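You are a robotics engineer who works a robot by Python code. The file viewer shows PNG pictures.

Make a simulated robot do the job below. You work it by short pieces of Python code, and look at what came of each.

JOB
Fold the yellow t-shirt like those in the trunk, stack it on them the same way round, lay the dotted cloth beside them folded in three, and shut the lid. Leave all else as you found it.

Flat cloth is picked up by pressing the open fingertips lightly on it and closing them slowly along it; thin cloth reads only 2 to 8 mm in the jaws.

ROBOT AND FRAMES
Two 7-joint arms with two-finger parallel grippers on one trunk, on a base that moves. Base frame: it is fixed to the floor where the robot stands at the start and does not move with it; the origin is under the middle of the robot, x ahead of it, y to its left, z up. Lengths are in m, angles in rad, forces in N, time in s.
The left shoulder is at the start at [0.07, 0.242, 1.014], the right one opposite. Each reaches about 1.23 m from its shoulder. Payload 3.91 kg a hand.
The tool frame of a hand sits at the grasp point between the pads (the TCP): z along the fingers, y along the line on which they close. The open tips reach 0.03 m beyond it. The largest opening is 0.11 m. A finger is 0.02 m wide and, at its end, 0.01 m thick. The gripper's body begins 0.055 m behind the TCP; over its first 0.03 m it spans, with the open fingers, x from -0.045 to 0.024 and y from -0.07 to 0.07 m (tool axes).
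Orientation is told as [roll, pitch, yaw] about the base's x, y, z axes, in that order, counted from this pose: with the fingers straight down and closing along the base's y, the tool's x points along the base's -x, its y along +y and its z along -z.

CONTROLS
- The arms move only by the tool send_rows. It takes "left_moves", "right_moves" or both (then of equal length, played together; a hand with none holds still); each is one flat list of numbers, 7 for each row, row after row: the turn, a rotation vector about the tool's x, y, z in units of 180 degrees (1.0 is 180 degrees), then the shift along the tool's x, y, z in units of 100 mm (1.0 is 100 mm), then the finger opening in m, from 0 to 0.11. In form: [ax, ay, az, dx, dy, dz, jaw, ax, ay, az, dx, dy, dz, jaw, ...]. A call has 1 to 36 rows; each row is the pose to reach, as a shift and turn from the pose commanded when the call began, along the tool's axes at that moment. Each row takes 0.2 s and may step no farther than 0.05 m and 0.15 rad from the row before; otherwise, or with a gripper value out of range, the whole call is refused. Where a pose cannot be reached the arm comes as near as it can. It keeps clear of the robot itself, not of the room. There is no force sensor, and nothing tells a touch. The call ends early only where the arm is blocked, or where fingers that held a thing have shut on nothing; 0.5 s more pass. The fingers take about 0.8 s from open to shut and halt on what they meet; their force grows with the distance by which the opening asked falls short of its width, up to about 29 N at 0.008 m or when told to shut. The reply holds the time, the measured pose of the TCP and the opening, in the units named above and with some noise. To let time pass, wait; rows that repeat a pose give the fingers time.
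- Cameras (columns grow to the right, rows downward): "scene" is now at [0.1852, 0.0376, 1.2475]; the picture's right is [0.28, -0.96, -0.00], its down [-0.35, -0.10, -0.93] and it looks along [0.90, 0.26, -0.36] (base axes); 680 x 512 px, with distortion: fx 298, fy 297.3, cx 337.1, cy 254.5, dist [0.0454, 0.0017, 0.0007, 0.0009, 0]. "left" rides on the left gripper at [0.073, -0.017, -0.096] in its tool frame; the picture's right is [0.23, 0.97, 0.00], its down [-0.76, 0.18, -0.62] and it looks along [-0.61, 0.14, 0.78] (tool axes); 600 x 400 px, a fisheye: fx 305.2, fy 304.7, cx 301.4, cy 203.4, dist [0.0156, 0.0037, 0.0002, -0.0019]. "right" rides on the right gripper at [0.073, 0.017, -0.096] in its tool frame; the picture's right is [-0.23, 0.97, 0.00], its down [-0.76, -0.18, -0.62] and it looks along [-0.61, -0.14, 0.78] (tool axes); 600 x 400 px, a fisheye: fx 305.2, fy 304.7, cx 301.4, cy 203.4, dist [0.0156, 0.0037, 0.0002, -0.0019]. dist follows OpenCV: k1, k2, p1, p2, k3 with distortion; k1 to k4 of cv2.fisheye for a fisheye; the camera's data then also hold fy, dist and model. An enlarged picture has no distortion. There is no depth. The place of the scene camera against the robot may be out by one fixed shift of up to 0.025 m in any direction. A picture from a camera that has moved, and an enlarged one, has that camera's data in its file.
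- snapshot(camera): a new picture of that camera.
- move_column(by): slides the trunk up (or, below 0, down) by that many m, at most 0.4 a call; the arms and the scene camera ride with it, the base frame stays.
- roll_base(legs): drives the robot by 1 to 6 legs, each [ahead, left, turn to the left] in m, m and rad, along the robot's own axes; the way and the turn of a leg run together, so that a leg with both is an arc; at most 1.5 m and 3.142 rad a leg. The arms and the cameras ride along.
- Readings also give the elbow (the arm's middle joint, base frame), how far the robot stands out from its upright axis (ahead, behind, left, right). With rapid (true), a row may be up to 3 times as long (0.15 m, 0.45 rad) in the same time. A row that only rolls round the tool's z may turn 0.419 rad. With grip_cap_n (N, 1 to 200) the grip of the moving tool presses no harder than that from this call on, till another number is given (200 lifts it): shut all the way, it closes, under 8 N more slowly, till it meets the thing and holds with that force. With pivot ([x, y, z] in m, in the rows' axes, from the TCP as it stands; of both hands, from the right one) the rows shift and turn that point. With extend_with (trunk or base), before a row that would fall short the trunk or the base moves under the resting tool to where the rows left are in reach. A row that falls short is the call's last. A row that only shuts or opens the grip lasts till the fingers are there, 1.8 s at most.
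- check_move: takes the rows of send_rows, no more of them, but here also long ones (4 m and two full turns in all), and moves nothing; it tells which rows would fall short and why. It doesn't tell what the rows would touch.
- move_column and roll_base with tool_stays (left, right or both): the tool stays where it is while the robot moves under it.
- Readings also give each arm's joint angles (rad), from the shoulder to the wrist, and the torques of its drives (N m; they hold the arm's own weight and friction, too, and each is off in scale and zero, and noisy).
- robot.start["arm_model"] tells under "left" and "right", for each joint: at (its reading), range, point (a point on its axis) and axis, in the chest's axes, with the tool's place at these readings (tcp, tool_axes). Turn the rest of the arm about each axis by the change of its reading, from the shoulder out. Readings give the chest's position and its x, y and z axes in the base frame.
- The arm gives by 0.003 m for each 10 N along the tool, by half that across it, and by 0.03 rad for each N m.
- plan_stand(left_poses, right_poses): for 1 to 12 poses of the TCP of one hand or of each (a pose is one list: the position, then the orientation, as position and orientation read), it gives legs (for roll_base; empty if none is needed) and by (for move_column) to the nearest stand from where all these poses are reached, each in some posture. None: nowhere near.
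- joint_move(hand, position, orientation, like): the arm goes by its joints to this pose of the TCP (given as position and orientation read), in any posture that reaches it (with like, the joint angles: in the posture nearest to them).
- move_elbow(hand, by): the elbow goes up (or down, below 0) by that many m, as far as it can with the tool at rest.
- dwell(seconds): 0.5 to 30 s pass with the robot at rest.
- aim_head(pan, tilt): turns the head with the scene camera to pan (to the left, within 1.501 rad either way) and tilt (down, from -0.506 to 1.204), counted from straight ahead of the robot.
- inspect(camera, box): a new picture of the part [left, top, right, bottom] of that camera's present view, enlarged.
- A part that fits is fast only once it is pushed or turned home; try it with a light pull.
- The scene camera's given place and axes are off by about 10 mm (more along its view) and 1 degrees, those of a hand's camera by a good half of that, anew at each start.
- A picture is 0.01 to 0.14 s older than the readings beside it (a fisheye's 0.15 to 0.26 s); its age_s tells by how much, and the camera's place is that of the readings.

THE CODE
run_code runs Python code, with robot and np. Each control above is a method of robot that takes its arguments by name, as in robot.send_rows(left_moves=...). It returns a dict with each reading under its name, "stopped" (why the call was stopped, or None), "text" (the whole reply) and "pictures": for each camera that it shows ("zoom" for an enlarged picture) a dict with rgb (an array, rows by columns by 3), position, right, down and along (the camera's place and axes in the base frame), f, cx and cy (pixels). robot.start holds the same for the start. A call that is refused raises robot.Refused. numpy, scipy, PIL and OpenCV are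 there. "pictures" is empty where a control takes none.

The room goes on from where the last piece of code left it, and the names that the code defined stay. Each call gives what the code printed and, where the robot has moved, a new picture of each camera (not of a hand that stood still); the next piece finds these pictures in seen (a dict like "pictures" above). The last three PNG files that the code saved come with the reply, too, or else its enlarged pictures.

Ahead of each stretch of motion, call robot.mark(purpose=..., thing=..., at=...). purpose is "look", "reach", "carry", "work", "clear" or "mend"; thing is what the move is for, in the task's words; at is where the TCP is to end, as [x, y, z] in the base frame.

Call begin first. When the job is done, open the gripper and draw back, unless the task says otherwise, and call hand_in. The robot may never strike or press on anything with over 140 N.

Request:
begin()

```text
The code runs in /workdir/runs/start0.
time: 0.0
left_position: [0.6726, 0.3779, 1.247]
left_orientation: [0.0, 0.002, 0.0]
left_width: 0.11
left_joint angles: [-0.321, 2.353, 0.656, 1.698, -0.82, 1.641, -2.597]
left_joint torques: [23.32, 23.66, 13.48, -12.13, 0.12, -0.38, 0.11]
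left_elbow: [0.224, 0.61, 1.381]
right_position: [0.7089, -0.1439, 1.2881]
right_orientation: [-0.002, 0.0, 0.0]
right_width: 0.11
right_joint angles: [2.527, 0.56, -2.039, 1.566, -0.803, 1.698, -2.279]
right_joint torques: [42.55, -7.85, 15.03, -14.14, 0.34, 0.15, -0.24]
right_elbow: [0.358, -0.502, 1.393]
trunk travel left (down, up): [-0.459, 0.481]
robot x, y, heading: [0.0008, -0.0055, -0.001]
stands out: [0.77, 0.27, 0.71, 0.6]
chest position: [0.0079, 0.0013, 1.0128]
chest axes: [[1.0, -0.0002, -0.0078], [0.0002, 1.0, -0.0013], [0.0078, 0.0013, 1.0]]
head pan, tilt: [0.279, 0.363]
at 0 s; pictures: scene, right, left
```

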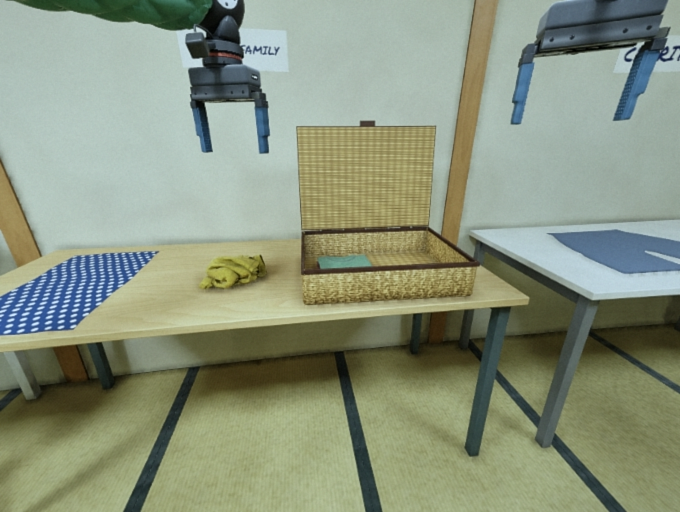

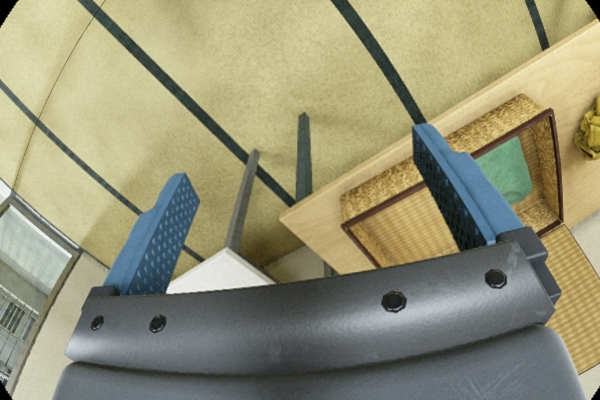

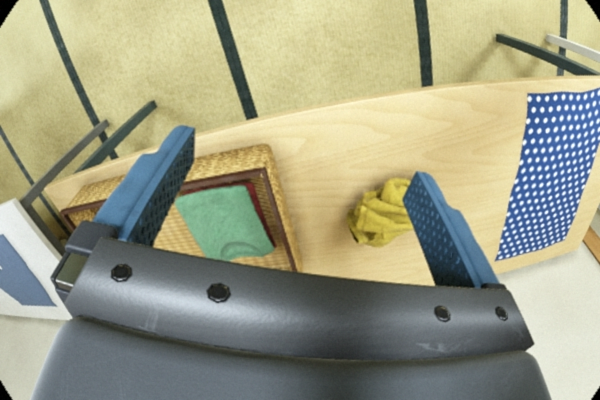

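```python
import json
s=robot.start
print(s.keys())
for k,v in s['pictures'].items():
    print(k,{a:b for a,b in v.items() if a!='rgb'})
print(s['arm_model'])
from PIL import Image
def save(p,name):
    Image.fromarray(np.asarray(p['rgb']).astype(np.uint8)).save(name)
r=robot.inspect(camera='scene',box=[180,200,500,320]); save(r['pictures']['zoom'],'a.png')
print({a:b for a,b in r['pictures']['zoom'].items() if a!='rgb'})
r=robot.inspect(camera='left',box=[150,140,310,280]); save(r['pictures']['zoom'],'b.png')
r=robot.inspect(camera='left',box=[320,150,450,270]); save(r['pictures']['zoom'],'c.png')
```

```text
dict_keys(['stopped', 'text', 'time', 'left_position', 'left_orientation', 'left_width', 'left_joint angles', 'left_joint torques', 'left_elbow', 'right_position', 'right_orientation', 'right_width', 'right_joint angles', 'right_joint torques', 'right_elbow', 'trunk travel left (down, up)', 'robot x, y, heading', 'stands out', 'chest position', 'chest axes', 'head pan, tilt', 'pictures', 'arm_model'])
scene {'position': array([0.1852, 0.0376, 1.2475]), 'right': array([ 2.756e-01, -9.613e-01, -9.000e-04]), 'down': array([-0.3482, -0.099 , -0.9322]), 'along': array([ 0.896 ,  0.2572, -0.362 ]), 'f': 298.0, 'cx': 337.1, 'cy': 254.5, 'fy': 297.3, 'dist': array([0.0454, 0.0017, 0.0007, 0.0009, 0.    ]), 'model': 'radial', 'age_s': 0.028}
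right {'position': array([ 0.6359, -0.1275,  1.3841]), 'right': array([ 0.2271,  0.9739, -0.002 ]), 'down': array([ 0.762 , -0.1763,  0.623 ]), 'along': array([ 0.6064, -0.143 , -0.7822]), 'f': 305.2, 'cx': 301.4, 'cy': 203.4, 'fy': 304.7, 'dist': array([ 0.0156,  0.0037,  0.0002, -0.0019]), 'model': 'fisheye', 'age_s': 0.25}
left {'position': array([0.5989, 0.3611, 1.343 ]), 'right': array([-2.277e-01,  9.737e-01, -4.000e-04]), 'down': array([0.7621, 0.1784, 0.6224]), 'along': array([ 0.6061,  0.1414, -0.7827]), 'f': 305.2, 'cx': 301.4, 'cy': 203.4, 'fy': 304.7, 'dist': array([ 0.0156,  0.0037,  0.0002, -0.0019]), 'model': 'fisheye', 'age_s': 0.23}
{'left': {'at': [-0.32166, 2.35253, 0.65712, 1.69873, -0.82048, 1.64009, -2.5967], 'range': [[-1.15192, 2.96706], [-0.40143, 2.56563], [-2.56563, 2.56563], [0.03491, 2.51327], [-2.86234, 2.86234], [-2.00713, 2.00713], [-3.00197, 3.00197]], 'point': [[0.0621, 0.1545, 0.0014], [0.0621, 0.2412, 0.0015], [0.0973, 0.3562, 0.1104], [0.2126, 0.6085, 0.3706], [0.3609, 0.5499, 0.409], [0.6501, 0.3743, 0.4362], [0.6509, 0.3744, 0.3812]], 'axis': [[0.0, -1.0, -0.0013], [0.9511, 0.0004, -0.3088], [-0.2175, -0.7088, -0.671], [0.4074, 0.5588, -0.7223], [-0.852, 0.5174, -0.0803], [0.5184, 0.8551, 0.0099], [-0.0145, -0.0027, 0.9999]], 'slides': [False, False, False, False, False, False, False], 'tcp': [0.6529, 0.3748, 0.2462], 'tool_axes': [[-0.9999, 0.0002, -0.0145], [0.0001, 1.0, 0.0027], [0.0145, 0.0027, -0.9999]]}, 'right': {'at': [2.52793, 0.55973, -2.03907, 1.56521, -0.80338, 1.69786, -2.27888], 'range': [[-1.15192, 2.96706], [-0.40143, 2.56563], [-2.56563, 2.56563], [0.03491, 2.51327], [-2.86234, 2.86234], [-2.00713, 2.00713], [-3.00197, 3.00197]], 'point': [[0.0621, -0.1572, 0.001], [0.0621, -0.2438, 0.0009], [0.1404, -0.3301, 0.1138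], [0.3468, -0.5034, 0.3822], [0.4674, -0.403, 0.4299], [0.6858, -0.1474, 0.4765], [0.6866, -0.1473, 0.4215]], 'axis': [[0.0, -1.0, -0.0013], [0.822, 0.0008, -0.5695], [0.4826, -0.5319, 0.6959], [-0.5971, 0.3815, 0.7057], [0.6435, 0.7531, 0.1373], [-0.7593, 0.6507, -0.0104], [0.0149, 0.0013, -0.9999]], 'slides': [False, False, False, False, False, False, False], 'tcp': [0.6886, -0.1471, 0.2866], 'tool_axes': [[-0.9999, 0.0003, -0.0149], [0.0003, 1.0, 0.0013], [0.0149, 0.0013, -0.9999]]}}
{'position': array([0.1852, 0.0376, 1.2475]), 'right': array([ 2.756e-01, -9.613e-01, -9.000e-04]), 'down': array([-0.3482, -0.099 , -0.9322]), 'along': array([ 0.896 ,  0.2572, -0.362 ]), 'f': 641.4, 'cx': 334.3, 'cy': 244.7, 'age_s': 0.028}
at 0 s; pictures: a.png, b.png, c.png
```

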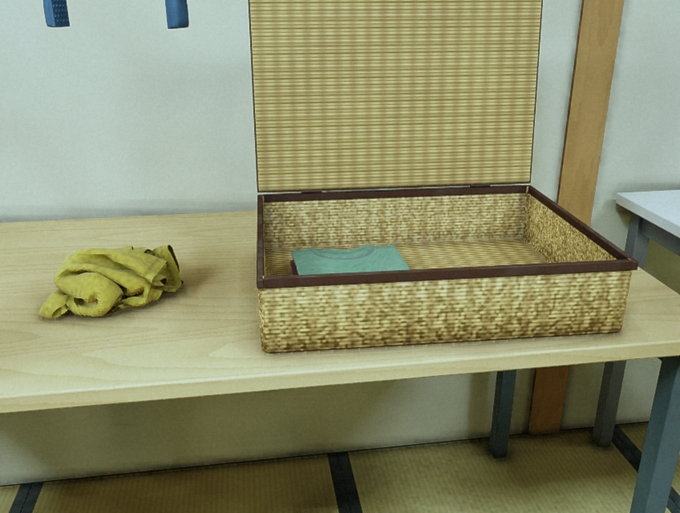

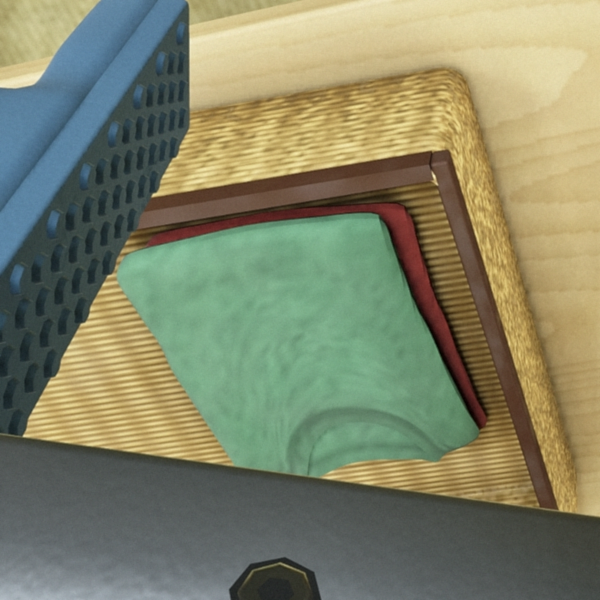

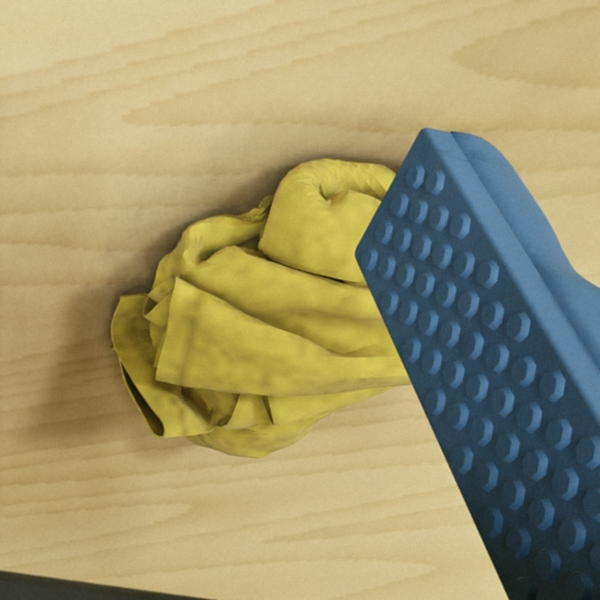

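```python
import cv2
from scipy.spatial.transform import Rotation as Rot
def ray(p,u,v):
    f=p['f']; fy=p.get('fy',f)
    K=np.array([[f,0,p['cx']],[0,fy,p['cy']],[0,0,1.]])
    m=p.get('model',None)
    pt=np.array([[[u,v]]],dtype=np.float64)
    if m=='fisheye':
        x,y=cv2.fisheye.undistortPoints(pt,K,np.array(p['dist'],dtype=float).reshape(4,1))[0,0]
    elif m=='radial':
        x,y=cv2.undistortPoints(pt,K,np.array(p['dist'],dtype=float))[0,0]
    else:
        x,y=(u-p['cx'])/f,(v-p['cy'])/fy
    d=x*np.array(p['right'])+y*np.array(p['down'])+np.array(p['along'])
    return np.array(p['position'],dtype=float),d/np.linalg.norm(d)
def onz(p,u,v,z):
    o,d=ray(p,u,v); return o+d*(z-o[2])/d[2]
def tri(*obs):
    A=np.zeros((3,3));b=np.zeros(3);rs=[]
    for p,u,v in obs:
        o,d=ray(p,u,v); M=np.eye(3)-np.outer(d,d);A+=M;b+=M@o;rs.append((o,M))
    X=np.linalg.solve(A,b)
    return X,[round(float(np.linalg.norm(M@(X-o))),4) for o,M in rs]
def proj(p,X):
    X=np.atleast_2d(np.array(X,dtype=float))-np.array(p['position'])
    c=np.stack([X@np.array(p['right']),X@np.array(p['down']),X@np.array(p['along'])],1)
    f=p['f']; fy=p.get('fy',f); m=p.get('model',None)
    if m=='fisheye':
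        k=p['dist']; r=np.hypot(c[:,0],c[:,1])+1e-12; th=np.arctan2(r,c[:,2])
        td=th*(1+k[0]*th**2+k[1]*th**4+k[2]*th**6+k[3]*th**8)
        x=c[:,0]/r*td;y=c[:,1]/r*td
    else:
        z=np.where(c[:,2]>1e-3,c[:,2],np.nan)
        x=c[:,0]/z;y=c[:,1]/z
        if m=='radial':
            k1,k2,p1,p2,k3=p['dist'];r2=x*x+y*y
            g=1+k1*r2+k2*r2**2+k3*r2**3
            x,y=x*g+2*p1*x*y+p2*(r2+2*x*x),y*g+p1*(r2+2*y*y)+2*p2*x*y
    return np.stack([f*x+p['cx'],fy*y+p['cy']],1)
def topview(p,z,x0,x1,y0,y1,res=0.001,name=None,grid=0.05):
    # up = +x, left = +y
    xs=np.arange(x1,x0,-res); ys=np.arange(y1,y0,-res)
    X,Y=np.meshgrid(xs,ys,indexing='ij')
    uv=proj(p,np.stack([X.ravel(),Y.ravel(),np.full(X.size,z)],1))
    uv=np.nan_to_num(uv,nan=-10).astype(np.float32)
    im=cv2.remap(np.asarray(p['rgb']).astype(np.uint8),uv[:,0].reshape(X.shape),uv[:,1].reshape(X.shape),cv2.INTER_CUBIC)
    if grid:
        ov=im.copy()
        for x in np.arange(np.ceil(x0/grid)*grid,x1,grid):
            r=int(round((x1-x)/res)); cv2.line(ov,(0,r),(im.shape[1],r),(0,0,0),1)
        for y in np.arange(np.ceil(y0/grid)*grid,y1,grid):
            c=int(round((y1-y)/res)); cv2.line(ov,(c,0),(c,im.shape[0]),(0,0,0),1)
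        im=cv2.addWeighted(im,0.8,ov,0.2,0)
        for x in np.arange(np.ceil(x0/grid)*grid,x1,grid):
            r=int(round((x1-x)/res)); cv2.putText(im,'%.2f'%x,(0,r+4),0,0.4,(255,0,0),1)
        for y in np.arange(np.ceil(y0/grid)*grid,y1,grid):
            c=int(round((y1-y)/res)); cv2.putText(im,'%.2f'%y,(c-14,12),0,0.4,(255,0,0),1)
    if name: Image.fromarray(im).save(name)
    return im
def zoom(cam,box,name=None):
    p=robot.inspect(camera=cam,box=[int(b) for b in box])['pictures']['zoom']
    if name: save(p,name)
    return p
P=s['pictures']
S0,L0,R0=P['scene'],P['left'],P['right']
print('trunk front-left top',tri((S0,302,271),(L0,266,180),(R0,553,110)))
print('trunk front-right top',tri((S0,478,263),(L0,61,212),(R0,342,225)))
print('table front right',tri((S0,529,299),(L0,44,188),(R0,279,215)))
print('cloth',tri((S0,74,329),(L0,529,93)),tri((S0,160,251),(L0,496,259)))
z1=zoom('scene',[0,220,200,370],'a.png')
z2=zoom('left',[440,60,600,290],'b.png')
z3=zoom('scene',[280,100,500,320],'c.png')
```

```text
trunk front-left top (array([0.90707497, 0.35948741, 0.8883167 ]), [0.0097, 0.0104, 0.0107])
trunk front-right top (array([ 1.11796986, -0.14066347,  0.88179508]), [0.0081, 0.0069, 0.0094])
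table front right (array([ 1.15786279, -0.30744372,  0.76372325]), [0.0072, 0.0098, 0.0126])
cloth (array([0.61956721, 0.84753543, 0.80578835]), [0.0101, 0.0101]) (array([1.07513546, 1.05148359, 0.82861615]), [0.0181, 0.0181])
at 0 s; pictures: a.png, b.png, c.png
```

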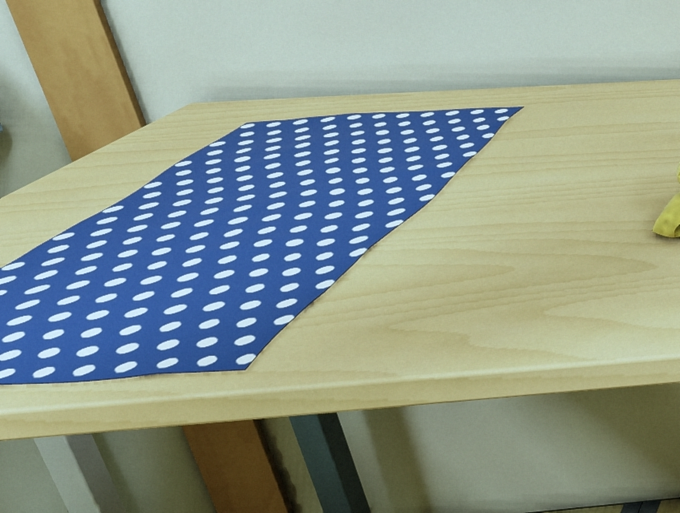

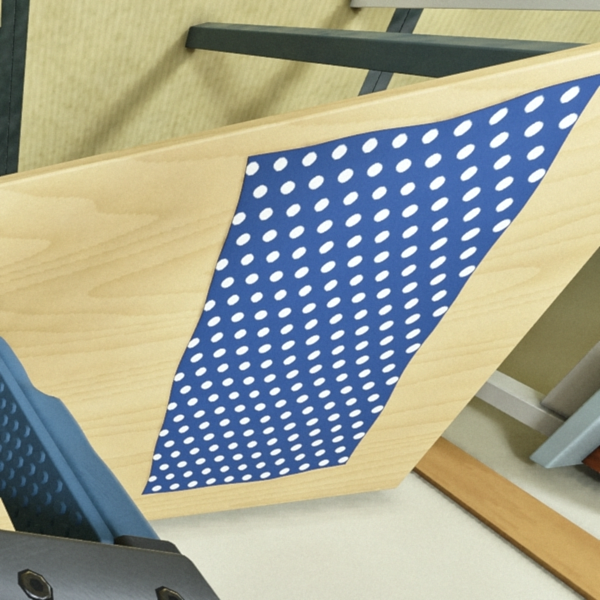

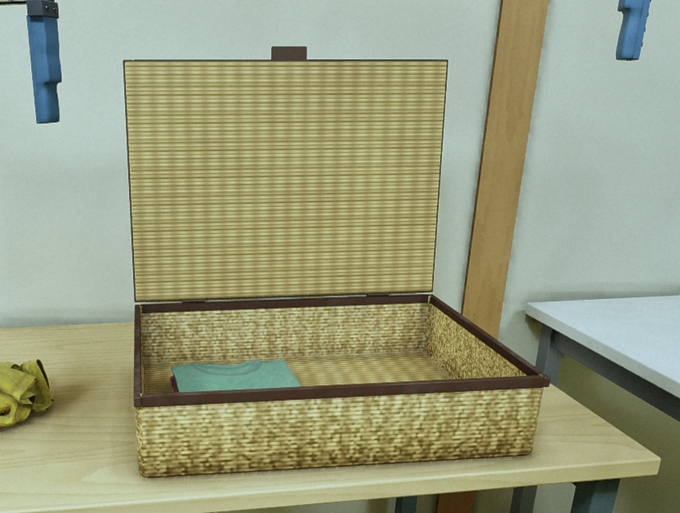

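```python
a=topview(S0,0.765,0.3,1.9,-0.5,1.7,res=0.002,name='a.png',grid=0.1)
b=topview(L0,0.765,0.3,1.9,-0.5,1.7,res=0.002,name='b.png',grid=0.1)
```

```text
at 0 s; pictures: a.png, b.png
```

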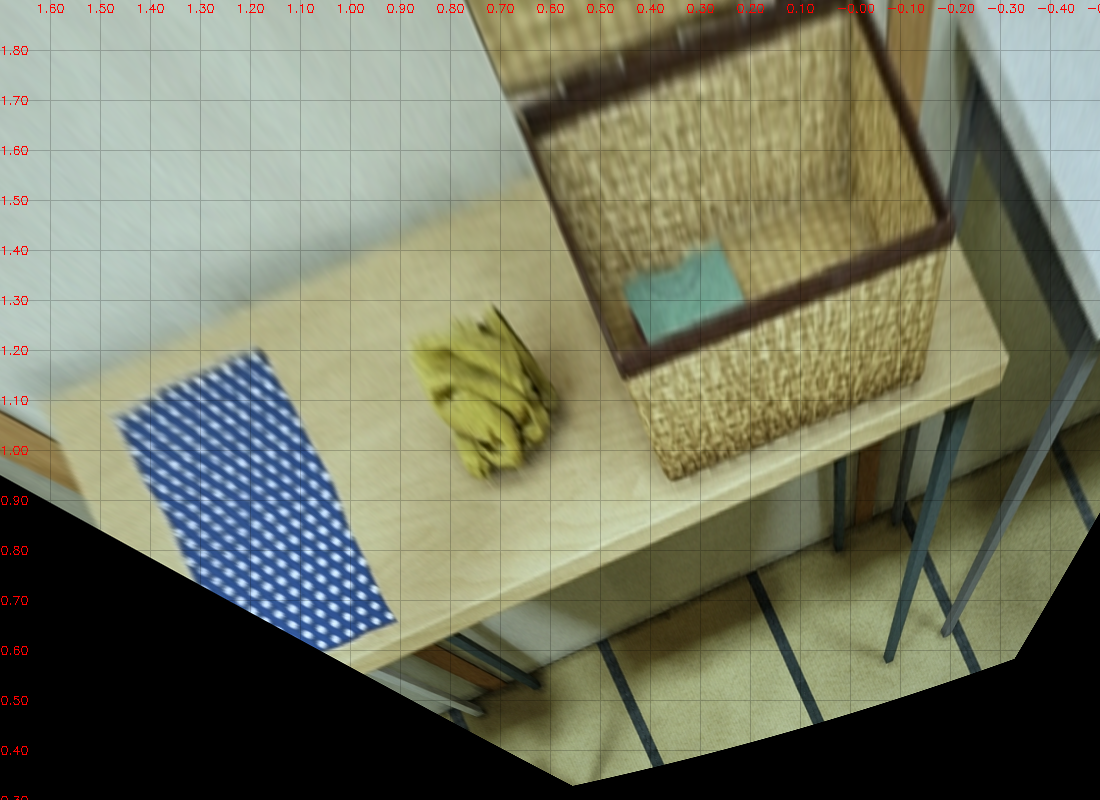

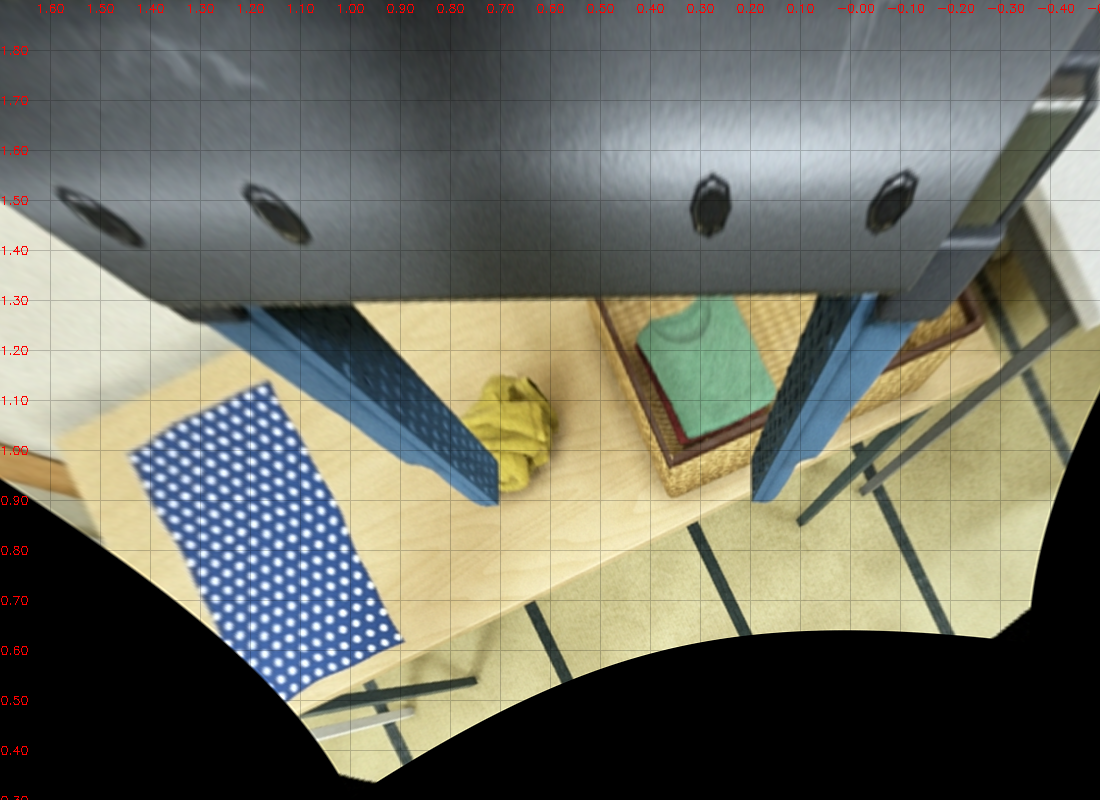

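```python
for p,pts in ((S0,[(0,343),(250,322),(528,299)]),(L0,[(46,186),(250,119),(400,92),(560,77)]),(R0,[(279,215),(590,23)])):
    Q=np.array([onz(p,u,v,0.765) for u,v in pts]); d=Q[-1]-Q[0]
    print(Q.round(3).tolist(), np.degrees(np.arctan(-d[0]/d[1])))
z1=zoom('right',[450,110,560,220],'a.png')
z2=zoom('scene',[190,240,280,305],'b.png')
z3=zoom('scene',[305,240,395,290],'c.png')
```

```text
[[0.575, 1.013, 0.765], [0.807, 0.471, 0.765], [1.169, -0.311, 0.765]] 24.18560698227435
[[1.155, -0.289, 0.765], [0.856, 0.313, 0.765], [0.725, 0.592, 0.765], [0.54, 0.968, 0.765]] 26.06426582585756
[[1.141, -0.308, 0.765], [0.721, 0.582, 0.765]] 25.229845861050496
at 0 s; pictures: a.png, b.png, c.png
```

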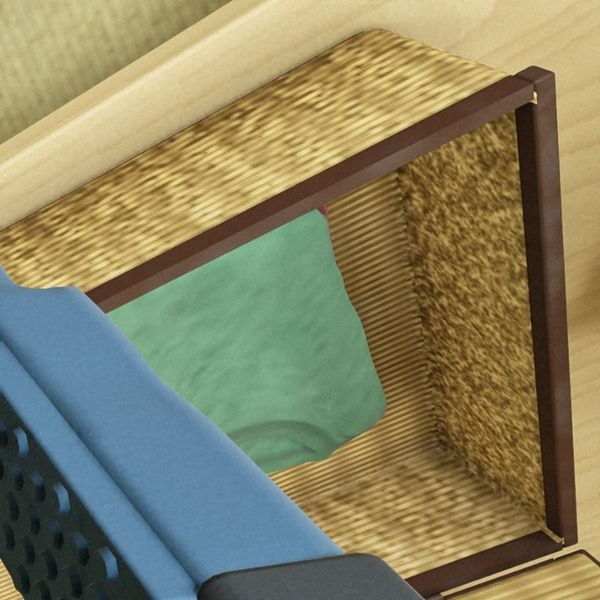

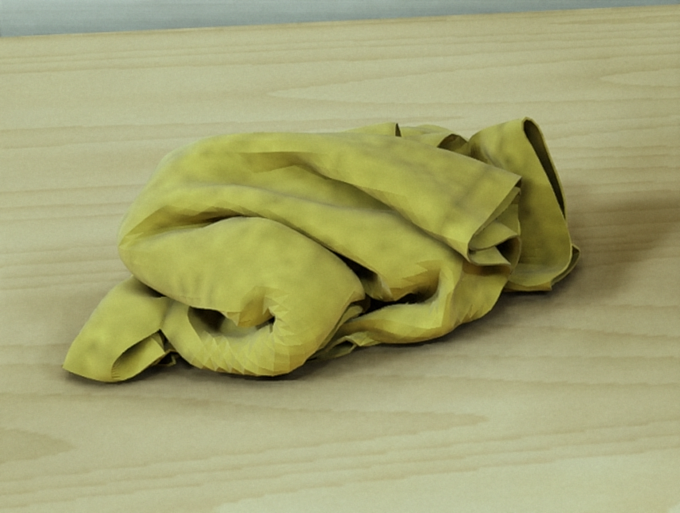

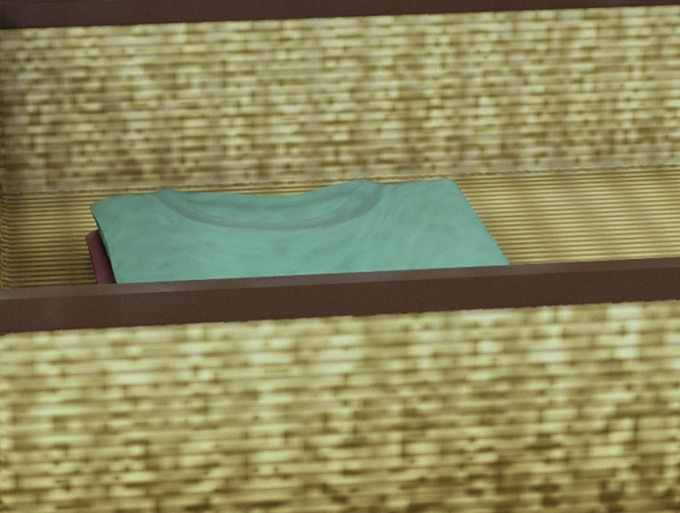

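```python
TH=0.4416
RT=Rot.from_euler('z',TH).as_matrix()
def W(p): return RT@np.array(p,dtype=float)      # table frame -> base
def T(p): return RT.T@np.array(p,dtype=float)    # base -> table frame
state={}
def upd(r):
    state.update({k:v for k,v in r.items() if k not in('pictures','text')})
    if r.get('stopped'): print('STOPPED',r['stopped'])
    return r
upd(s)
def leg_to(u,v,head=TH):
    x0,y0,h0=state['robot x, y, heading']
    g=W([u,v,0]); D=Rot.from_euler('z',-h0).as_matrix()[:2,:2]@(g[:2]-[x0,y0]); w=head-h0
    if abs(w)<1e-4: V=np.eye(2)
    else: V=np.array([[np.sin(w)/w,-(1-np.cos(w))/w],[(1-np.cos(w))/w,np.sin(w)/w]])
    a=np.linalg.solve(V,D); return [float(a[0]),float(a[1]),float(w)]
lg=leg_to(0.44,0.23); print(lg)
robot.mark(purpose='reach',thing='yellow t-shirt',at=W([1.12,0.35,1.45]).tolist())
r=upd(robot.roll_base(legs=[lg])); print(r['text'])
r=upd(robot.move_column(by=0.22))
r=upd(robot.aim_head(pan=0.0,tilt=0.85)); print(r['text'])
```

```text
[0.38231929628880396, 0.32919242221901823, 0.4426]
time: 4.2
left_position: [0.7338, 1.0379, 1.2459]
left_orientation: [-0.002, 0.003, 0.457]
left_width: 0.11
left_joint angles: [-0.323, 2.353, 0.656, 1.698, -0.82, 1.641, -2.597]
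left_joint torques: [24.17, 22.87, 14.39, -12.1, 0.26, -0.4, 0.27]
left_elbow: [0.228, 1.047, 1.381]
right_position: [0.9964, 0.5856, 1.2874]
right_orientation: [-0.004, 0.004, 0.457]
right_width: 0.11
right_joint angles: [2.527, 0.559, -2.039, 1.566, -0.803, 1.698, -2.279]
right_joint torques: [44.37, -6.43, 15.0, -13.39, 0.41, 0.26, -0.24]
right_elbow: [0.839, 0.109, 1.393]
trunk travel left (down, up): [-0.459, 0.481]
robot x, y, heading: [0.2973, 0.4013, 0.458]
stands out: [0.77, 0.27, 0.71, 0.6]
chest position: [0.3034, 0.406, 1.0128]
chest axes: [[0.8974, 0.4412, -0.0082], [-0.4413, 0.8974, -0.0018], [0.0066, 0.0053, 1.0]]
head pan, tilt: [0.279, 0.363]
time: 8.8
left_position: [0.7338, 1.0369, 1.4658]
left_orientation: [-0.002, 0.002, 0.457]
left_width: 0.11
left_joint angles: [-0.321, 2.349, 0.658, 1.703, -0.82, 1.641, -2.594]
left_joint torques: [22.97, 23.4, 14.71, -12.21, 0.05, -0.42, 0.19]
left_elbow: [0.227, 1.048, 1.6]
right_position: [0.9966, 0.5847, 1.5074]
right_orientation: [-0.002, 0.002, 0.457]
right_width: 0.11
right_joint angles: [2.527, 0.562, -2.037, 1.569, -0.805, 1.698, -2.276]
right_joint torques: [42.15, -8.14, 15.19, -13.94, 0.3, 0.15, -0.25]
right_elbow: [0.839, 0.107, 1.612]
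trunk travel left (down, up): [-0.679, 0.261]
robot x, y, heading: [0.2973, 0.4012, 0.458]
stands out: [0.77, 0.27, 0.71, 0.6]
chest position: [0.3046, 0.4063, 1.2327]
chest axes: [[0.8975, 0.441, -0.0078], [-0.441, 0.8975, -0.0013], [0.0064, 0.0047, 1.0]]
head pan, tilt: [0.0, 0.852]
at 9 s; pictures: scene, right, left
```

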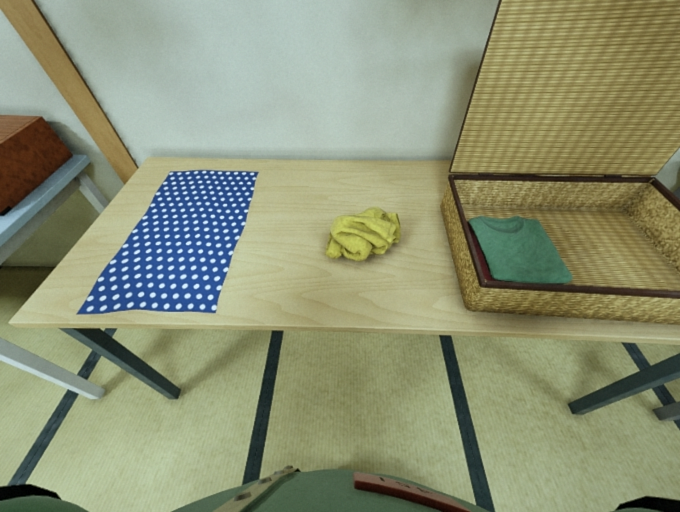

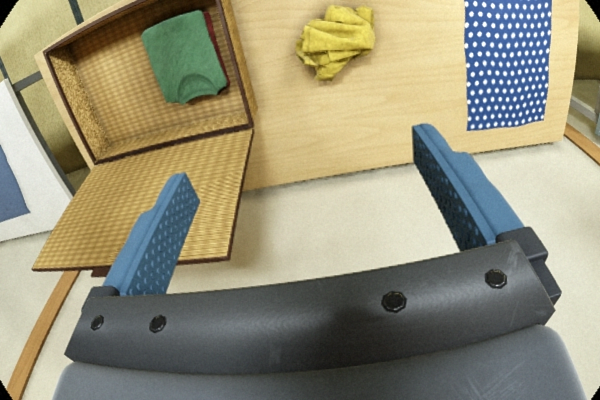

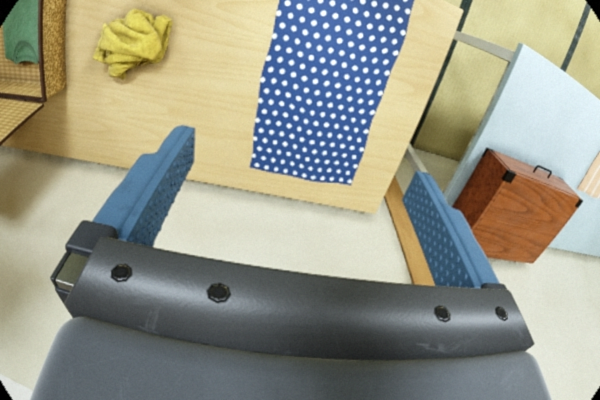

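```python
S1,L1,R1=seen['scene'],seen['left'],seen['right']
zs=zoom('scene',[315,195,415,270],'a.png')
zr=zoom('right',[285,0,385,100],'b.png')
zl=zoom('left',[85,0,180,95],'c.png')
```

```text
at 9 s; pictures: a.png, b.png, c.png
```

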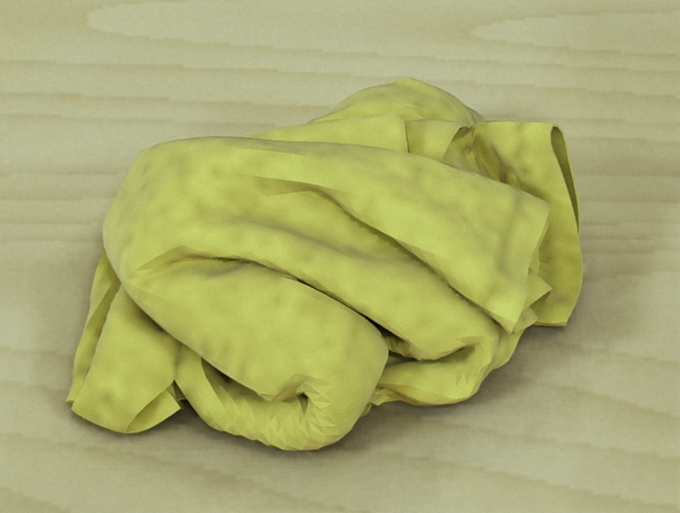

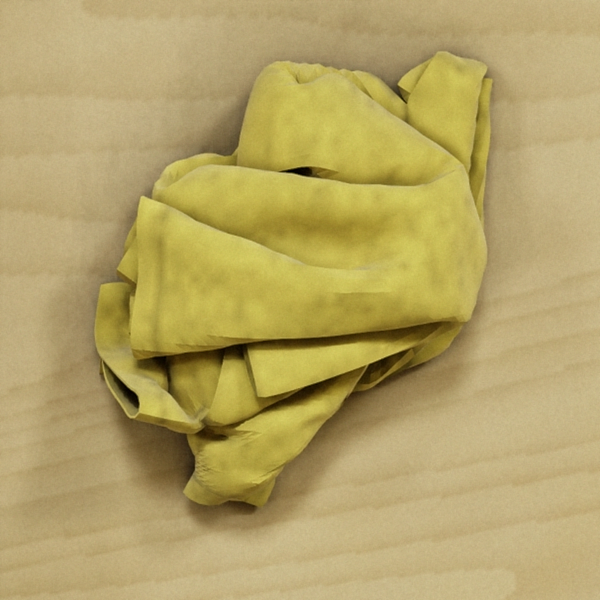

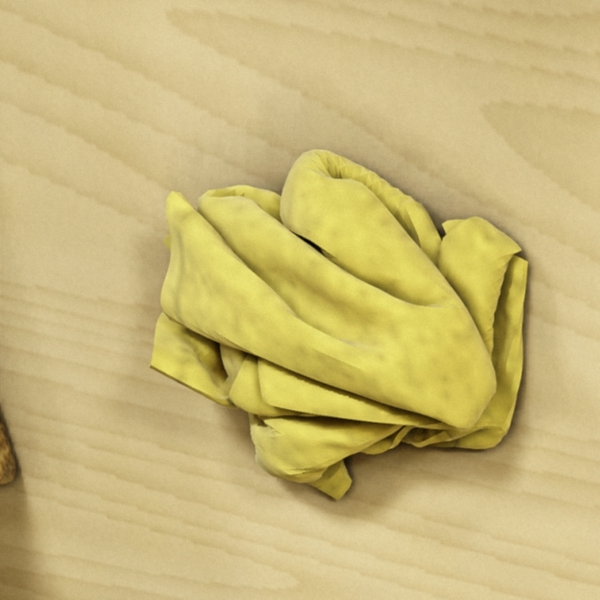

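```python
zs2=zoom('scene',[455,200,585,300],'a.png')
zr2=zoom('right',[130,0,245,115],'b.png')
def topT(p,z,u0,u1,v0,v1,res=0.001,name=None,grid=0.05):
    q=dict(p)
    for k in('position','right','down','along'): q[k]=T(p[k])
    return topview(q,z,u0,u1,v0,v1,res,name,grid)
_=topT(S1,0.765,0.8,1.7,-0.7,1.1,0.0015,'c.png',0.1)
```

```text
at 9 s; pictures: a.png, b.png, c.png
```

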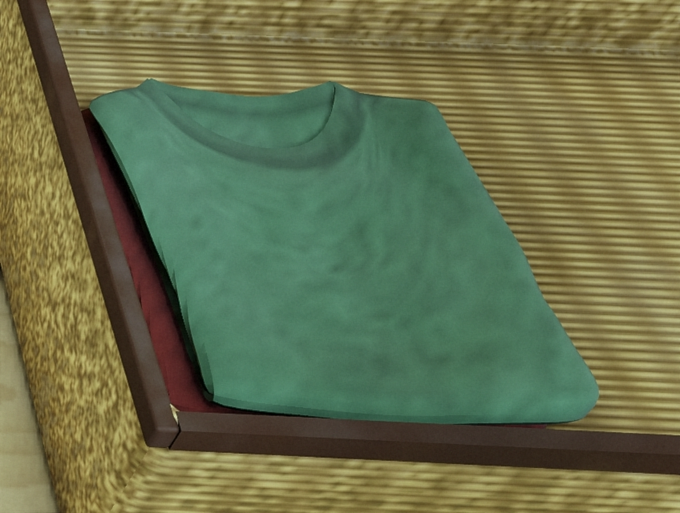

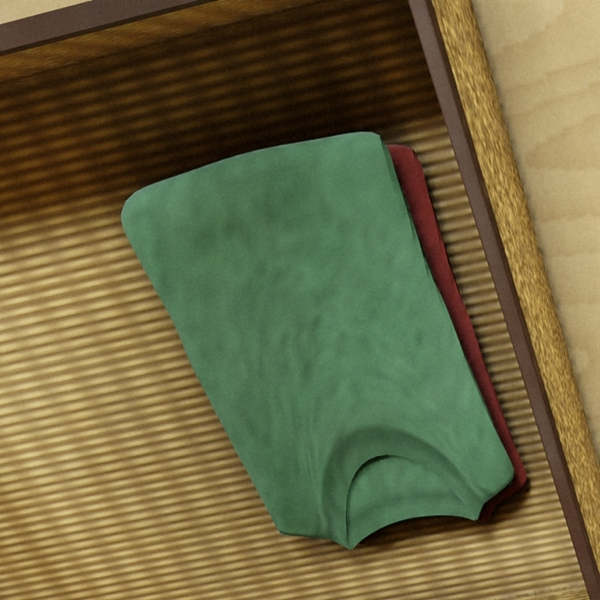

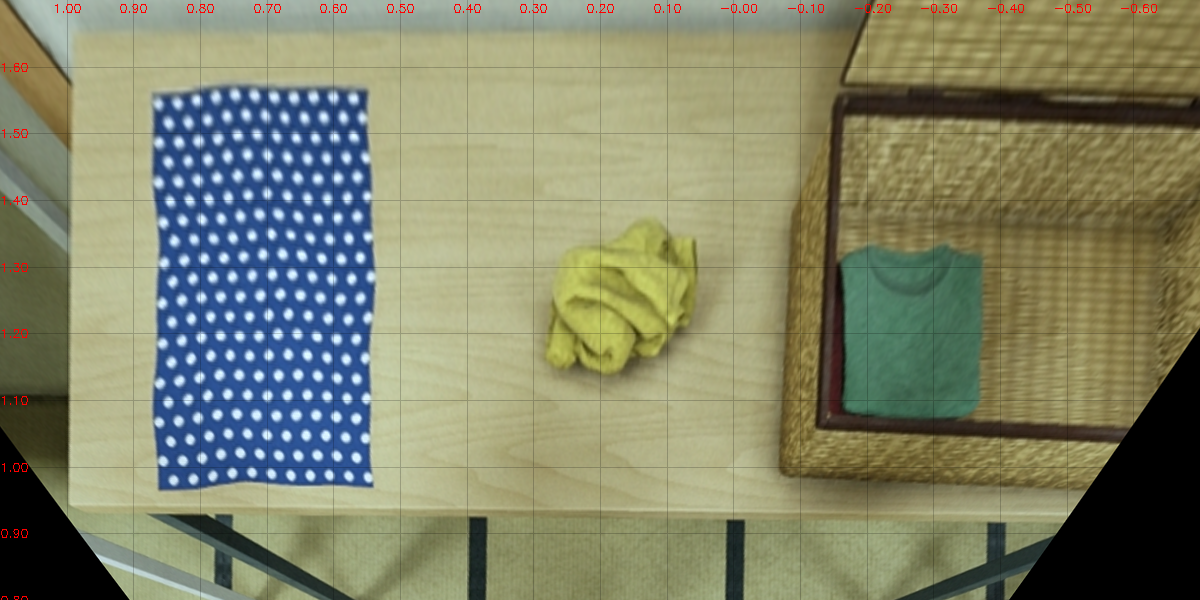

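```python
ims=[topT(p,0.765,0.88,1.68,0.45,0.95,0.002,None,0.1) for p in (S1,L1,R1,L0,S0)]
Image.fromarray(np.hstack(ims)).save('a.png')
from scipy import ndimage as ndi
def dots(p,z=0.765):
    res=0.001
    im=topT(p,z,0.88,1.68,0.45,0.95,res,None,0).astype(float)
    blue=(im[...,2]>im[...,0]+25)
    blue=ndi.binary_opening(blue,iterations=1)
    lab,n=ndi.label(blue); big=lab==(np.argmax(np.bincount(lab.ravel())[1:])+1)
    holes=ndi.binary_fill_holes(big)&~big
    lab,n=ndi.label(holes); out=[]
    for i in range(1,n+1):
        m=lab==i
        if 60<m.sum()<600:
            m2=ndi.binary_dilation(m,iterations=2); w=np.clip(im[...,0]-np.percentile(im[...,0][m2],10),0,None)*m2
            r_,c_=ndi.center_of_mass(w); out.append([1.68-r_*res,0.95-c_*res])
    return np.array(out)
DD={k:dots(p) for k,p in dict(S1=S1,L1=L1,R1=R1,L0=L0,S0=S0).items()}
for k,d in DD.items(): print(k,len(d),d.min(0).round(3),d.max(0).round(3))
```

```text
Traceback (most recent call last):
  File "code8", line 20, in <module>
    for k,d in DD.items(): print(k,len(d),d.min(0).round(3),d.max(0).round(3))
                                          ~~~~~^^^
ValueError: zero-size array to reduction operation minimum which has no identity
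at 9 s; pictures: a.png
```

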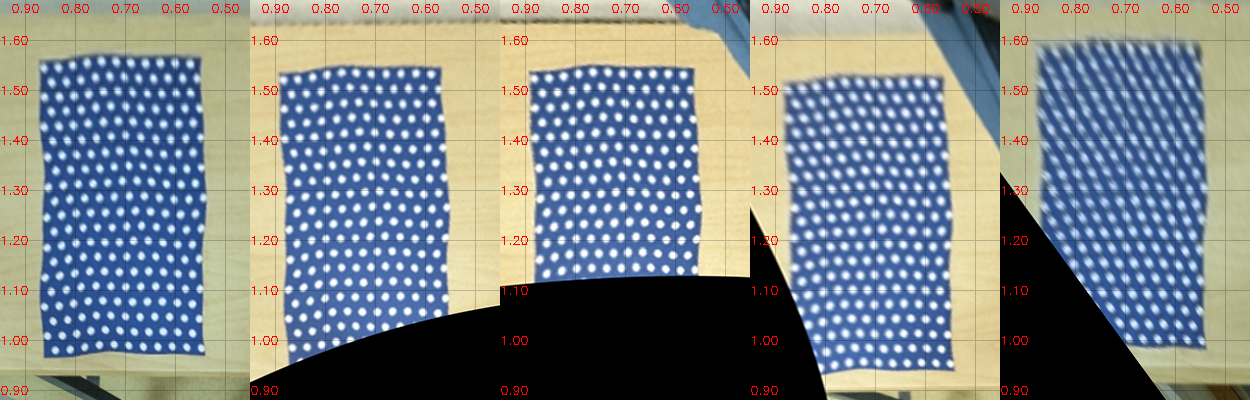

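```python
R0m=np.diag([-1.,1.,-1.])
def ori2R(o): return Rot.from_euler('xyz',o).as_matrix()@R0m
def R2ori(R): return Rot.from_matrix(R@R0m.T).as_euler('xyz')
def RR(yaw=0,pitch=0,roll=0):   # degrees, table frame: roll, pitch about the hand's own heading, then yaw
    return Rot.from_euler('xyz',np.radians([roll,pitch,yaw])).as_matrix()@R0m
def meas(h): return T(state[h+'_position']), RT.T@ori2R(state[h+'_orientation'])
cmd={}
def resync(hs=('left','right')):
    for h in hs:
        p,R=meas(h); j=cmd[h][2] if h in cmd else state[h+'_width']; cmd[h]=(p,R,j)
resync()
def ang(Ra,Rb): return np.linalg.norm(Rot.from_matrix(Ra.T@Rb).as_rotvec())
def lerp(a,b,t):
    return (a[0]+(b[0]-a[0])*t, a[1]@Rot.from_rotvec(Rot.from_matrix(a[1].T@b[1]).as_rotvec()*t).as_matrix(), a[2]+(b[2]-a[2])*t)
def fill(h,wps):
    out=[];cur=cmd[h]
    for w in wps:
        w=tuple(w)+(None,)*(3-len(w))
        cur=(cur[0] if w[0] is None else np.array(w[0],float),cur[1] if w[1] is None else w[1],cur[2] if w[2] is None else w[2]); out.append(cur)
    return out
def plan(L=None,R=None,v=0.045,w=0.13,smooth=1):
    W_={h:fill(h,x) for h,x in (('left',L),('right',R)) if x is not None}
    n=len(next(iter(W_.values()))); vs=v if hasattr(v,'__len__') else [v]*n
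    cost=[]
    for i in range(n):
        c=1e-6
        for h,x in W_.items():
            a=x[i-1] if i else cmd[h]; c=max(c,np.linalg.norm(x[i][0]-a[0])/vs[i],ang(a[1],x[i][1])/w)
        cost.append(c)
    cum=np.concatenate([[0],np.cumsum(cost)]); N=max(1,int(np.ceil(cum[-1]-1e-3)))
    out={}
    for h,x in W_.items():
        full=[cmd[h]]+x; rows=[]
        for k in range(1,N+1):
            t=cum[-1]*k/N; i=min(n-1,int(np.searchsorted(cum,t,side='left'))-1); rows.append(lerp(full[i],full[i+1],min(1,(t-cum[i])/cost[i])))
        for _ in range(smooth):
            ps=[cmd[h][0]]+[q[0] for q in rows]
            rows=[((ps[k]+2*ps[k+1]+ps[k+2])/4,rows[k][1],rows[k][2]) for k in range(N-1)]+[rows[-1]]
        out[h]=rows
    return out
def torows(h,rows):
    p0,R0_,_=cmd[h]; f=[]
    for p,R,j in rows:
        f+=list(Rot.from_matrix(R0_.T@R).as_rotvec()/np.pi)+list(R0_.T@(p-p0)*10)+[float(np.clip(j,0,0.11))]
    return [float(x) for x in f]
def report(hs=('left','right')):
    for h in hs:
        p,R=meas(h)
        print(h,p.round(4),'rpy',np.degrees(R2ori(R)).round(1),'w',state[h+'_width'],'err mm',((p-cmd[h][0])*1000).round(1),'%.3f'%ang(R,cmd[h][1]),'q',state[h+'_joint angles'],'elb',T(state[h+'_elbow']).round(2))
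def run(pl,**kw):
    N=len(next(iter(pl.values()))); r=None
    for a in range(0,N,36):
        part={h:x[a:a+36] for h,x in pl.items()}
        r=upd(robot.send_rows(**{h+'_moves':torows(h,x) for h,x in part.items()},**kw))
        for h,x in part.items(): cmd[h]=x[-1]
        if r['stopped'] or 'short' in r['text']:
            print(r['text']); break
    report(pl.keys()); return r
def chk(pl):
    N=len(next(iter(pl.values()))); idx=sorted(set(np.linspace(0,N-1,min(N,36)).round().astype(int)))
    r=robot.check_move(**{h+'_moves':torows(h,[x[i] for i in idx]) for h,x in pl.items()}); print(N,'rows:',r['text'][:700]); return r
def go(L=None,R=None,v=0.045,w=0.13,smooth=1,**kw): return run(plan(L,R,v,w,smooth),**kw)
def grip(L=None,R=None,**kw):
    return run({h:[(cmd[h][0],cmd[h][1],j)] for h,j in (('left',L),('right',R)) if j is not None},**kw)
def mark(purpose,thing,at): robot.mark(purpose=purpose,thing=thing,at=[float(x) for x in W(at)])
def triT(*o):
    X,e=tri(*o); return T(X).round(4),e
print(triT((zr,135,357),(zl,165,312)),triT((zr,142,197),(zl,175,193)))
print(triT((zr,135,357),(zl,165,312),(zs,548,203)),triT((zr,142,197),(zl,175,193),(zs,512,333)))
print(triT((zr,487,66),(zl,522,252)),triT((zr,492,79),(zl,527,261)),triT((zr,133,417),(zl,151,366)))
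report()
```

```text
(array([1.2216, 0.0918, 0.812 ]), [0.0019, 0.0019]) (array([1.1548, 0.1102, 0.8066]), [0.004, 0.004])
(array([1.2211, 0.0905, 0.8214]), [0.0034, 0.0064, 0.0082]) (array([1.155 , 0.1093, 0.8142]), [0.0049, 0.006, 0.0062])
(array([1.1407, 0.2908, 0.7647]), [0.0037, 0.0037]) (array([1.1459, 0.2932, 0.7634]), [0.0028, 0.0028]) (array([1.249 , 0.0856, 0.8269]), [0.0039, 0.0039])
left [1.1066 0.6238 1.4658] rpy [-0.1  0.1  0.9] w 0.11 err mm [0. 0. 0.] 0.000 q [-0.321, 2.349, 0.658, 1.703, -0.82, 1.641, -2.594] elb [0.65 0.85 1.6 ]
right [1.1509 0.1027 1.5074] rpy [-0.1  0.1  0.9] w 0.11 err mm [0. 0. 0.] 0.000 q [2.527, 0.562, -2.037, 1.569, -0.805, 1.698, -2.276] elb [ 0.8  -0.26  1.61]
at 9 s; pictures: none, as the robot has not moved
```

```python
pl=plan(R=[([1.175,0.12,0.94],RR(0),0.06)])
chk(pl)
mark('reach','yellow t-shirt',[1.175,0.12,0.94])
r=run(pl)
print(r['text'])
```

```text
13 rows: every row is in reach
right [1.1745 0.1194 0.9411] rpy [-0.2 -0.2  0.1] w 0.0599 err mm [-0.5 -0.6  1.1] 0.006 q [1.927, 0.586, -2.222, 1.892, -1.419, 1.061, -1.957] elb [ 0.96 -0.27  1.38]
time: 12.6
left_position: [0.7338, 1.037, 1.4659]
left_orientation: [-0.002, 0.002, 0.457]
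left_width: 0.11
left_joint angles: [-0.318, 2.349, 0.658, 1.705, -0.82, 1.641, -2.594]
left_joint torques: [23.98, 22.13, 14.09, -12.17, 0.03, -0.46, 0.24]
left_elbow: [0.226, 1.047, 1.6]
right_position: [1.0108, 0.6099, 0.9411]
right_orientation: [-0.004, -0.004, 0.443]
right_width: 0.0599
right_joint angles: [1.927, 0.586, -2.222, 1.892, -1.419, 1.061, -1.957]
right_joint torques: [54.14, -2.97, 18.05, -1.65, 0.22, 0.22, -0.25]
right_elbow: [0.987, 0.164, 1.375]
right joints allow a turn about the tool's z of: [5.061, -1.047]
trunk travel left (down, up): [-0.679, 0.261]
robot x, y, heading: [0.2973, 0.4012, 0.458]
stands out: [0.79, 0.27, 0.72, 0.61]
chest position: [0.3058, 0.4069, 1.2323]
chest axes: [[0.8974, 0.441, -0.0089], [-0.4411, 0.8975, -0.0014], [0.0074, 0.0052, 1.0]]
head pan, tilt: [0.0, 0.852]
at 13 s; pictures: scene, right
```

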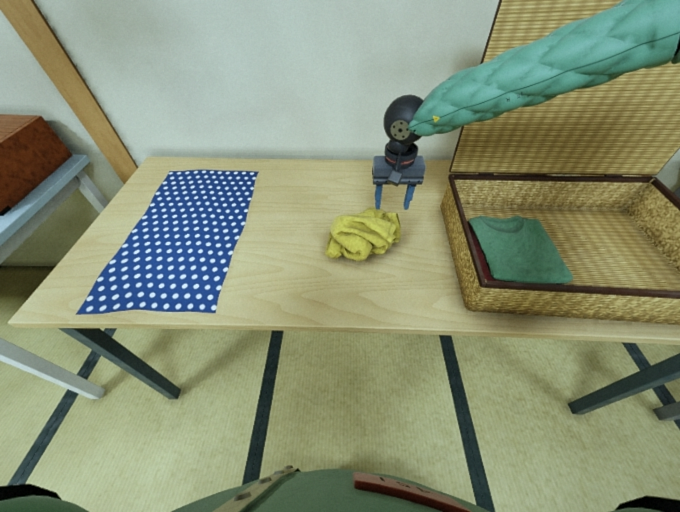

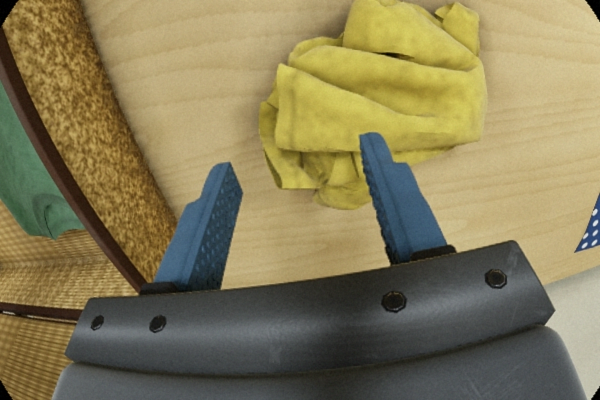

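```python
S2,R2=seen['scene'],seen['right']
zr3=zoom('right',[230,20,430,220],'a.png')
zr4=zoom('right',[330,0,500,170],'b.png')
zs3=zoom('scene',[340,165,440,240],'c.png')
p,Rm=meas('right'); w=state['right_width']
for sy in(-1,1):
    X=W(p+Rm@np.array([0,sy*(w/2+0.005),0.03])); print(proj(zs3,X),proj(R2,X))
```

```text
[[428.01824406 327.14343626]] [[234.55589029 176.35833511]]
[[236.82753074 325.68350293]] [[374.50130469 148.75592555]]
at 13 s; pictures: a.png, b.png, c.png
```

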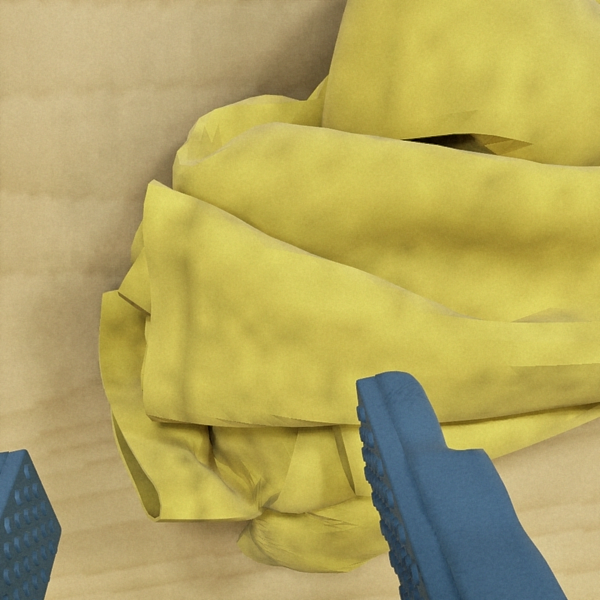

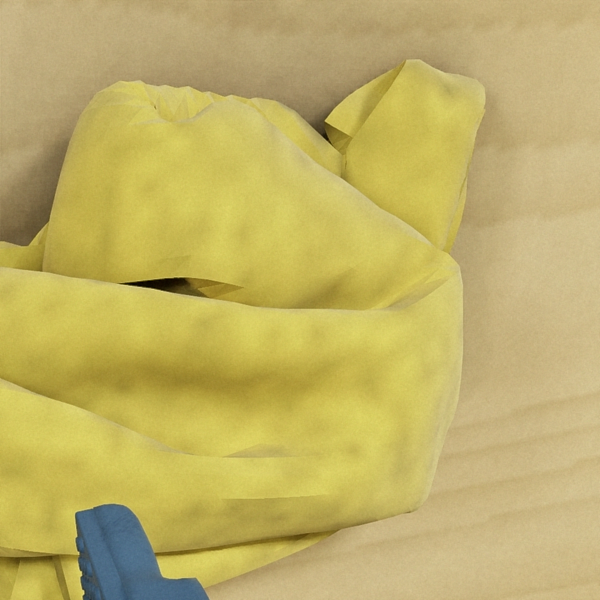

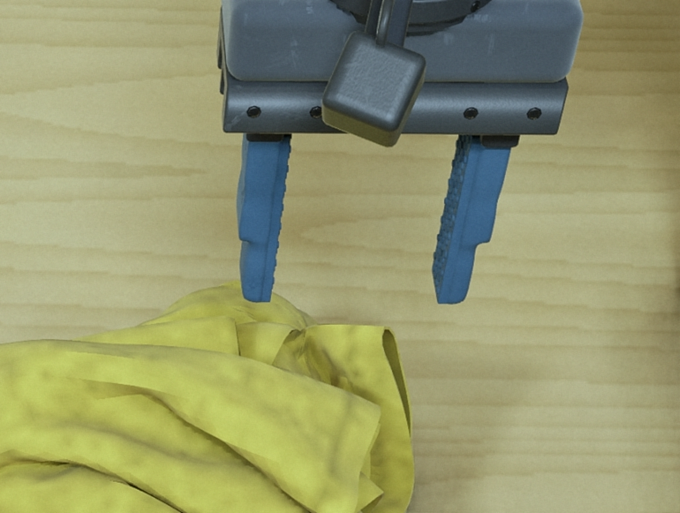

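```python
print(triT((zr,135,357),(zr3,146,415),(zl,165,312)),triT((zr,142,197),(zr3,151,181),(zl,175,193)))
def fixrot(p,rx,ry):
    q=dict(p); B=np.stack([p['right'],p['down'],p['along']],1)@Rot.from_rotvec([rx,ry,0]).as_matrix()
    q['right'],q['down'],q['along']=B.T; return q
for a in (1,-1):
    print(proj(fixrot(zs3,a*-0.0148,a*-0.0104),W(p+Rm@np.array([0,-(w/2+0.005),0.03]))))
zs3c=fixrot(zs3,-0.0148,-0.0104)
print(triT((zs3c,381,407),(zr3,146,415)),triT((zs3c,386,328),(zr3,158,520)))
zsc=fixrot(zs,-0.0148,-0.0104)
print(triT((zsc,548,203),(zr3,146,415)),triT((zsc,512,333),(zr3,151,181)))
print(triT((zsc,70,403),(zr4,484,79)))
```

```text
(array([1.2213, 0.0887, 0.8053]), [0.0027, 0.004, 0.0038]) (array([1.1528, 0.1089, 0.8034]), [0.0019, 0.0049, 0.0065])
[[451.28700218 295.62800784]]
[[405.00509577 358.42377558]]
(array([1.21  , 0.0916, 0.8202]), [0.0015, 0.0015]) (array([1.2378, 0.0891, 0.8384]), [0.0017, 0.0017])
(array([1.2096, 0.092 , 0.821 ]), [0.0018, 0.0018]) (array([1.1468, 0.1109, 0.8101]), [0.0021, 0.0021])
(array([1.1326, 0.2865, 0.7772]), [0.003, 0.003])
at 13 s; pictures: none, as the robot has not moved
```

```python
g=np.array([1.181,0.112,0.833])
mark('reach','yellow t-shirt',g)
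go(R=[(g+[0,0,0.04],RR(-17),0.05),(g,RR(-17),0.05)],v=[0.04,0.02])
run({'right':[(g,RR(-17),j) for j in (0.04,0.03,0.02,0.01,0.0,0.0)]})
mark('work','yellow t-shirt',[1.17,0.15,1.0])
r=go(R=[([1.17,0.15,1.0],RR(-10),0)],v=0.035)
```

```text
right [1.1808 0.1113 0.8346] rpy [ -0.1   0.2 -17.2] w 0.0499 err mm [-0.2 -0.7  1.6] 0.005 q [1.723, 0.599, -2.168, 1.817, -1.573, 1.044, -1.644] elb [ 0.98 -0.28  1.28]
right [1.1807 0.1108 0.8344] rpy [ -0.2  -0.1 -17.2] w 0.0 err mm [-0.3 -1.2  1.4] 0.005 q [1.723, 0.599, -2.169, 1.819, -1.578, 1.044, -1.641] elb [ 0.98 -0.28  1.28]
right [1.169  0.1496 1.0014] rpy [ -0.2  -0.3 -10. ] w 0.0 err mm [-1.  -0.4  1.4] 0.006 q [1.902, 0.604, -2.058, 1.904, -1.41, 1.21, -1.745] elb [ 0.96 -0.28  1.37]
at 22 s; pictures: scene, right
```

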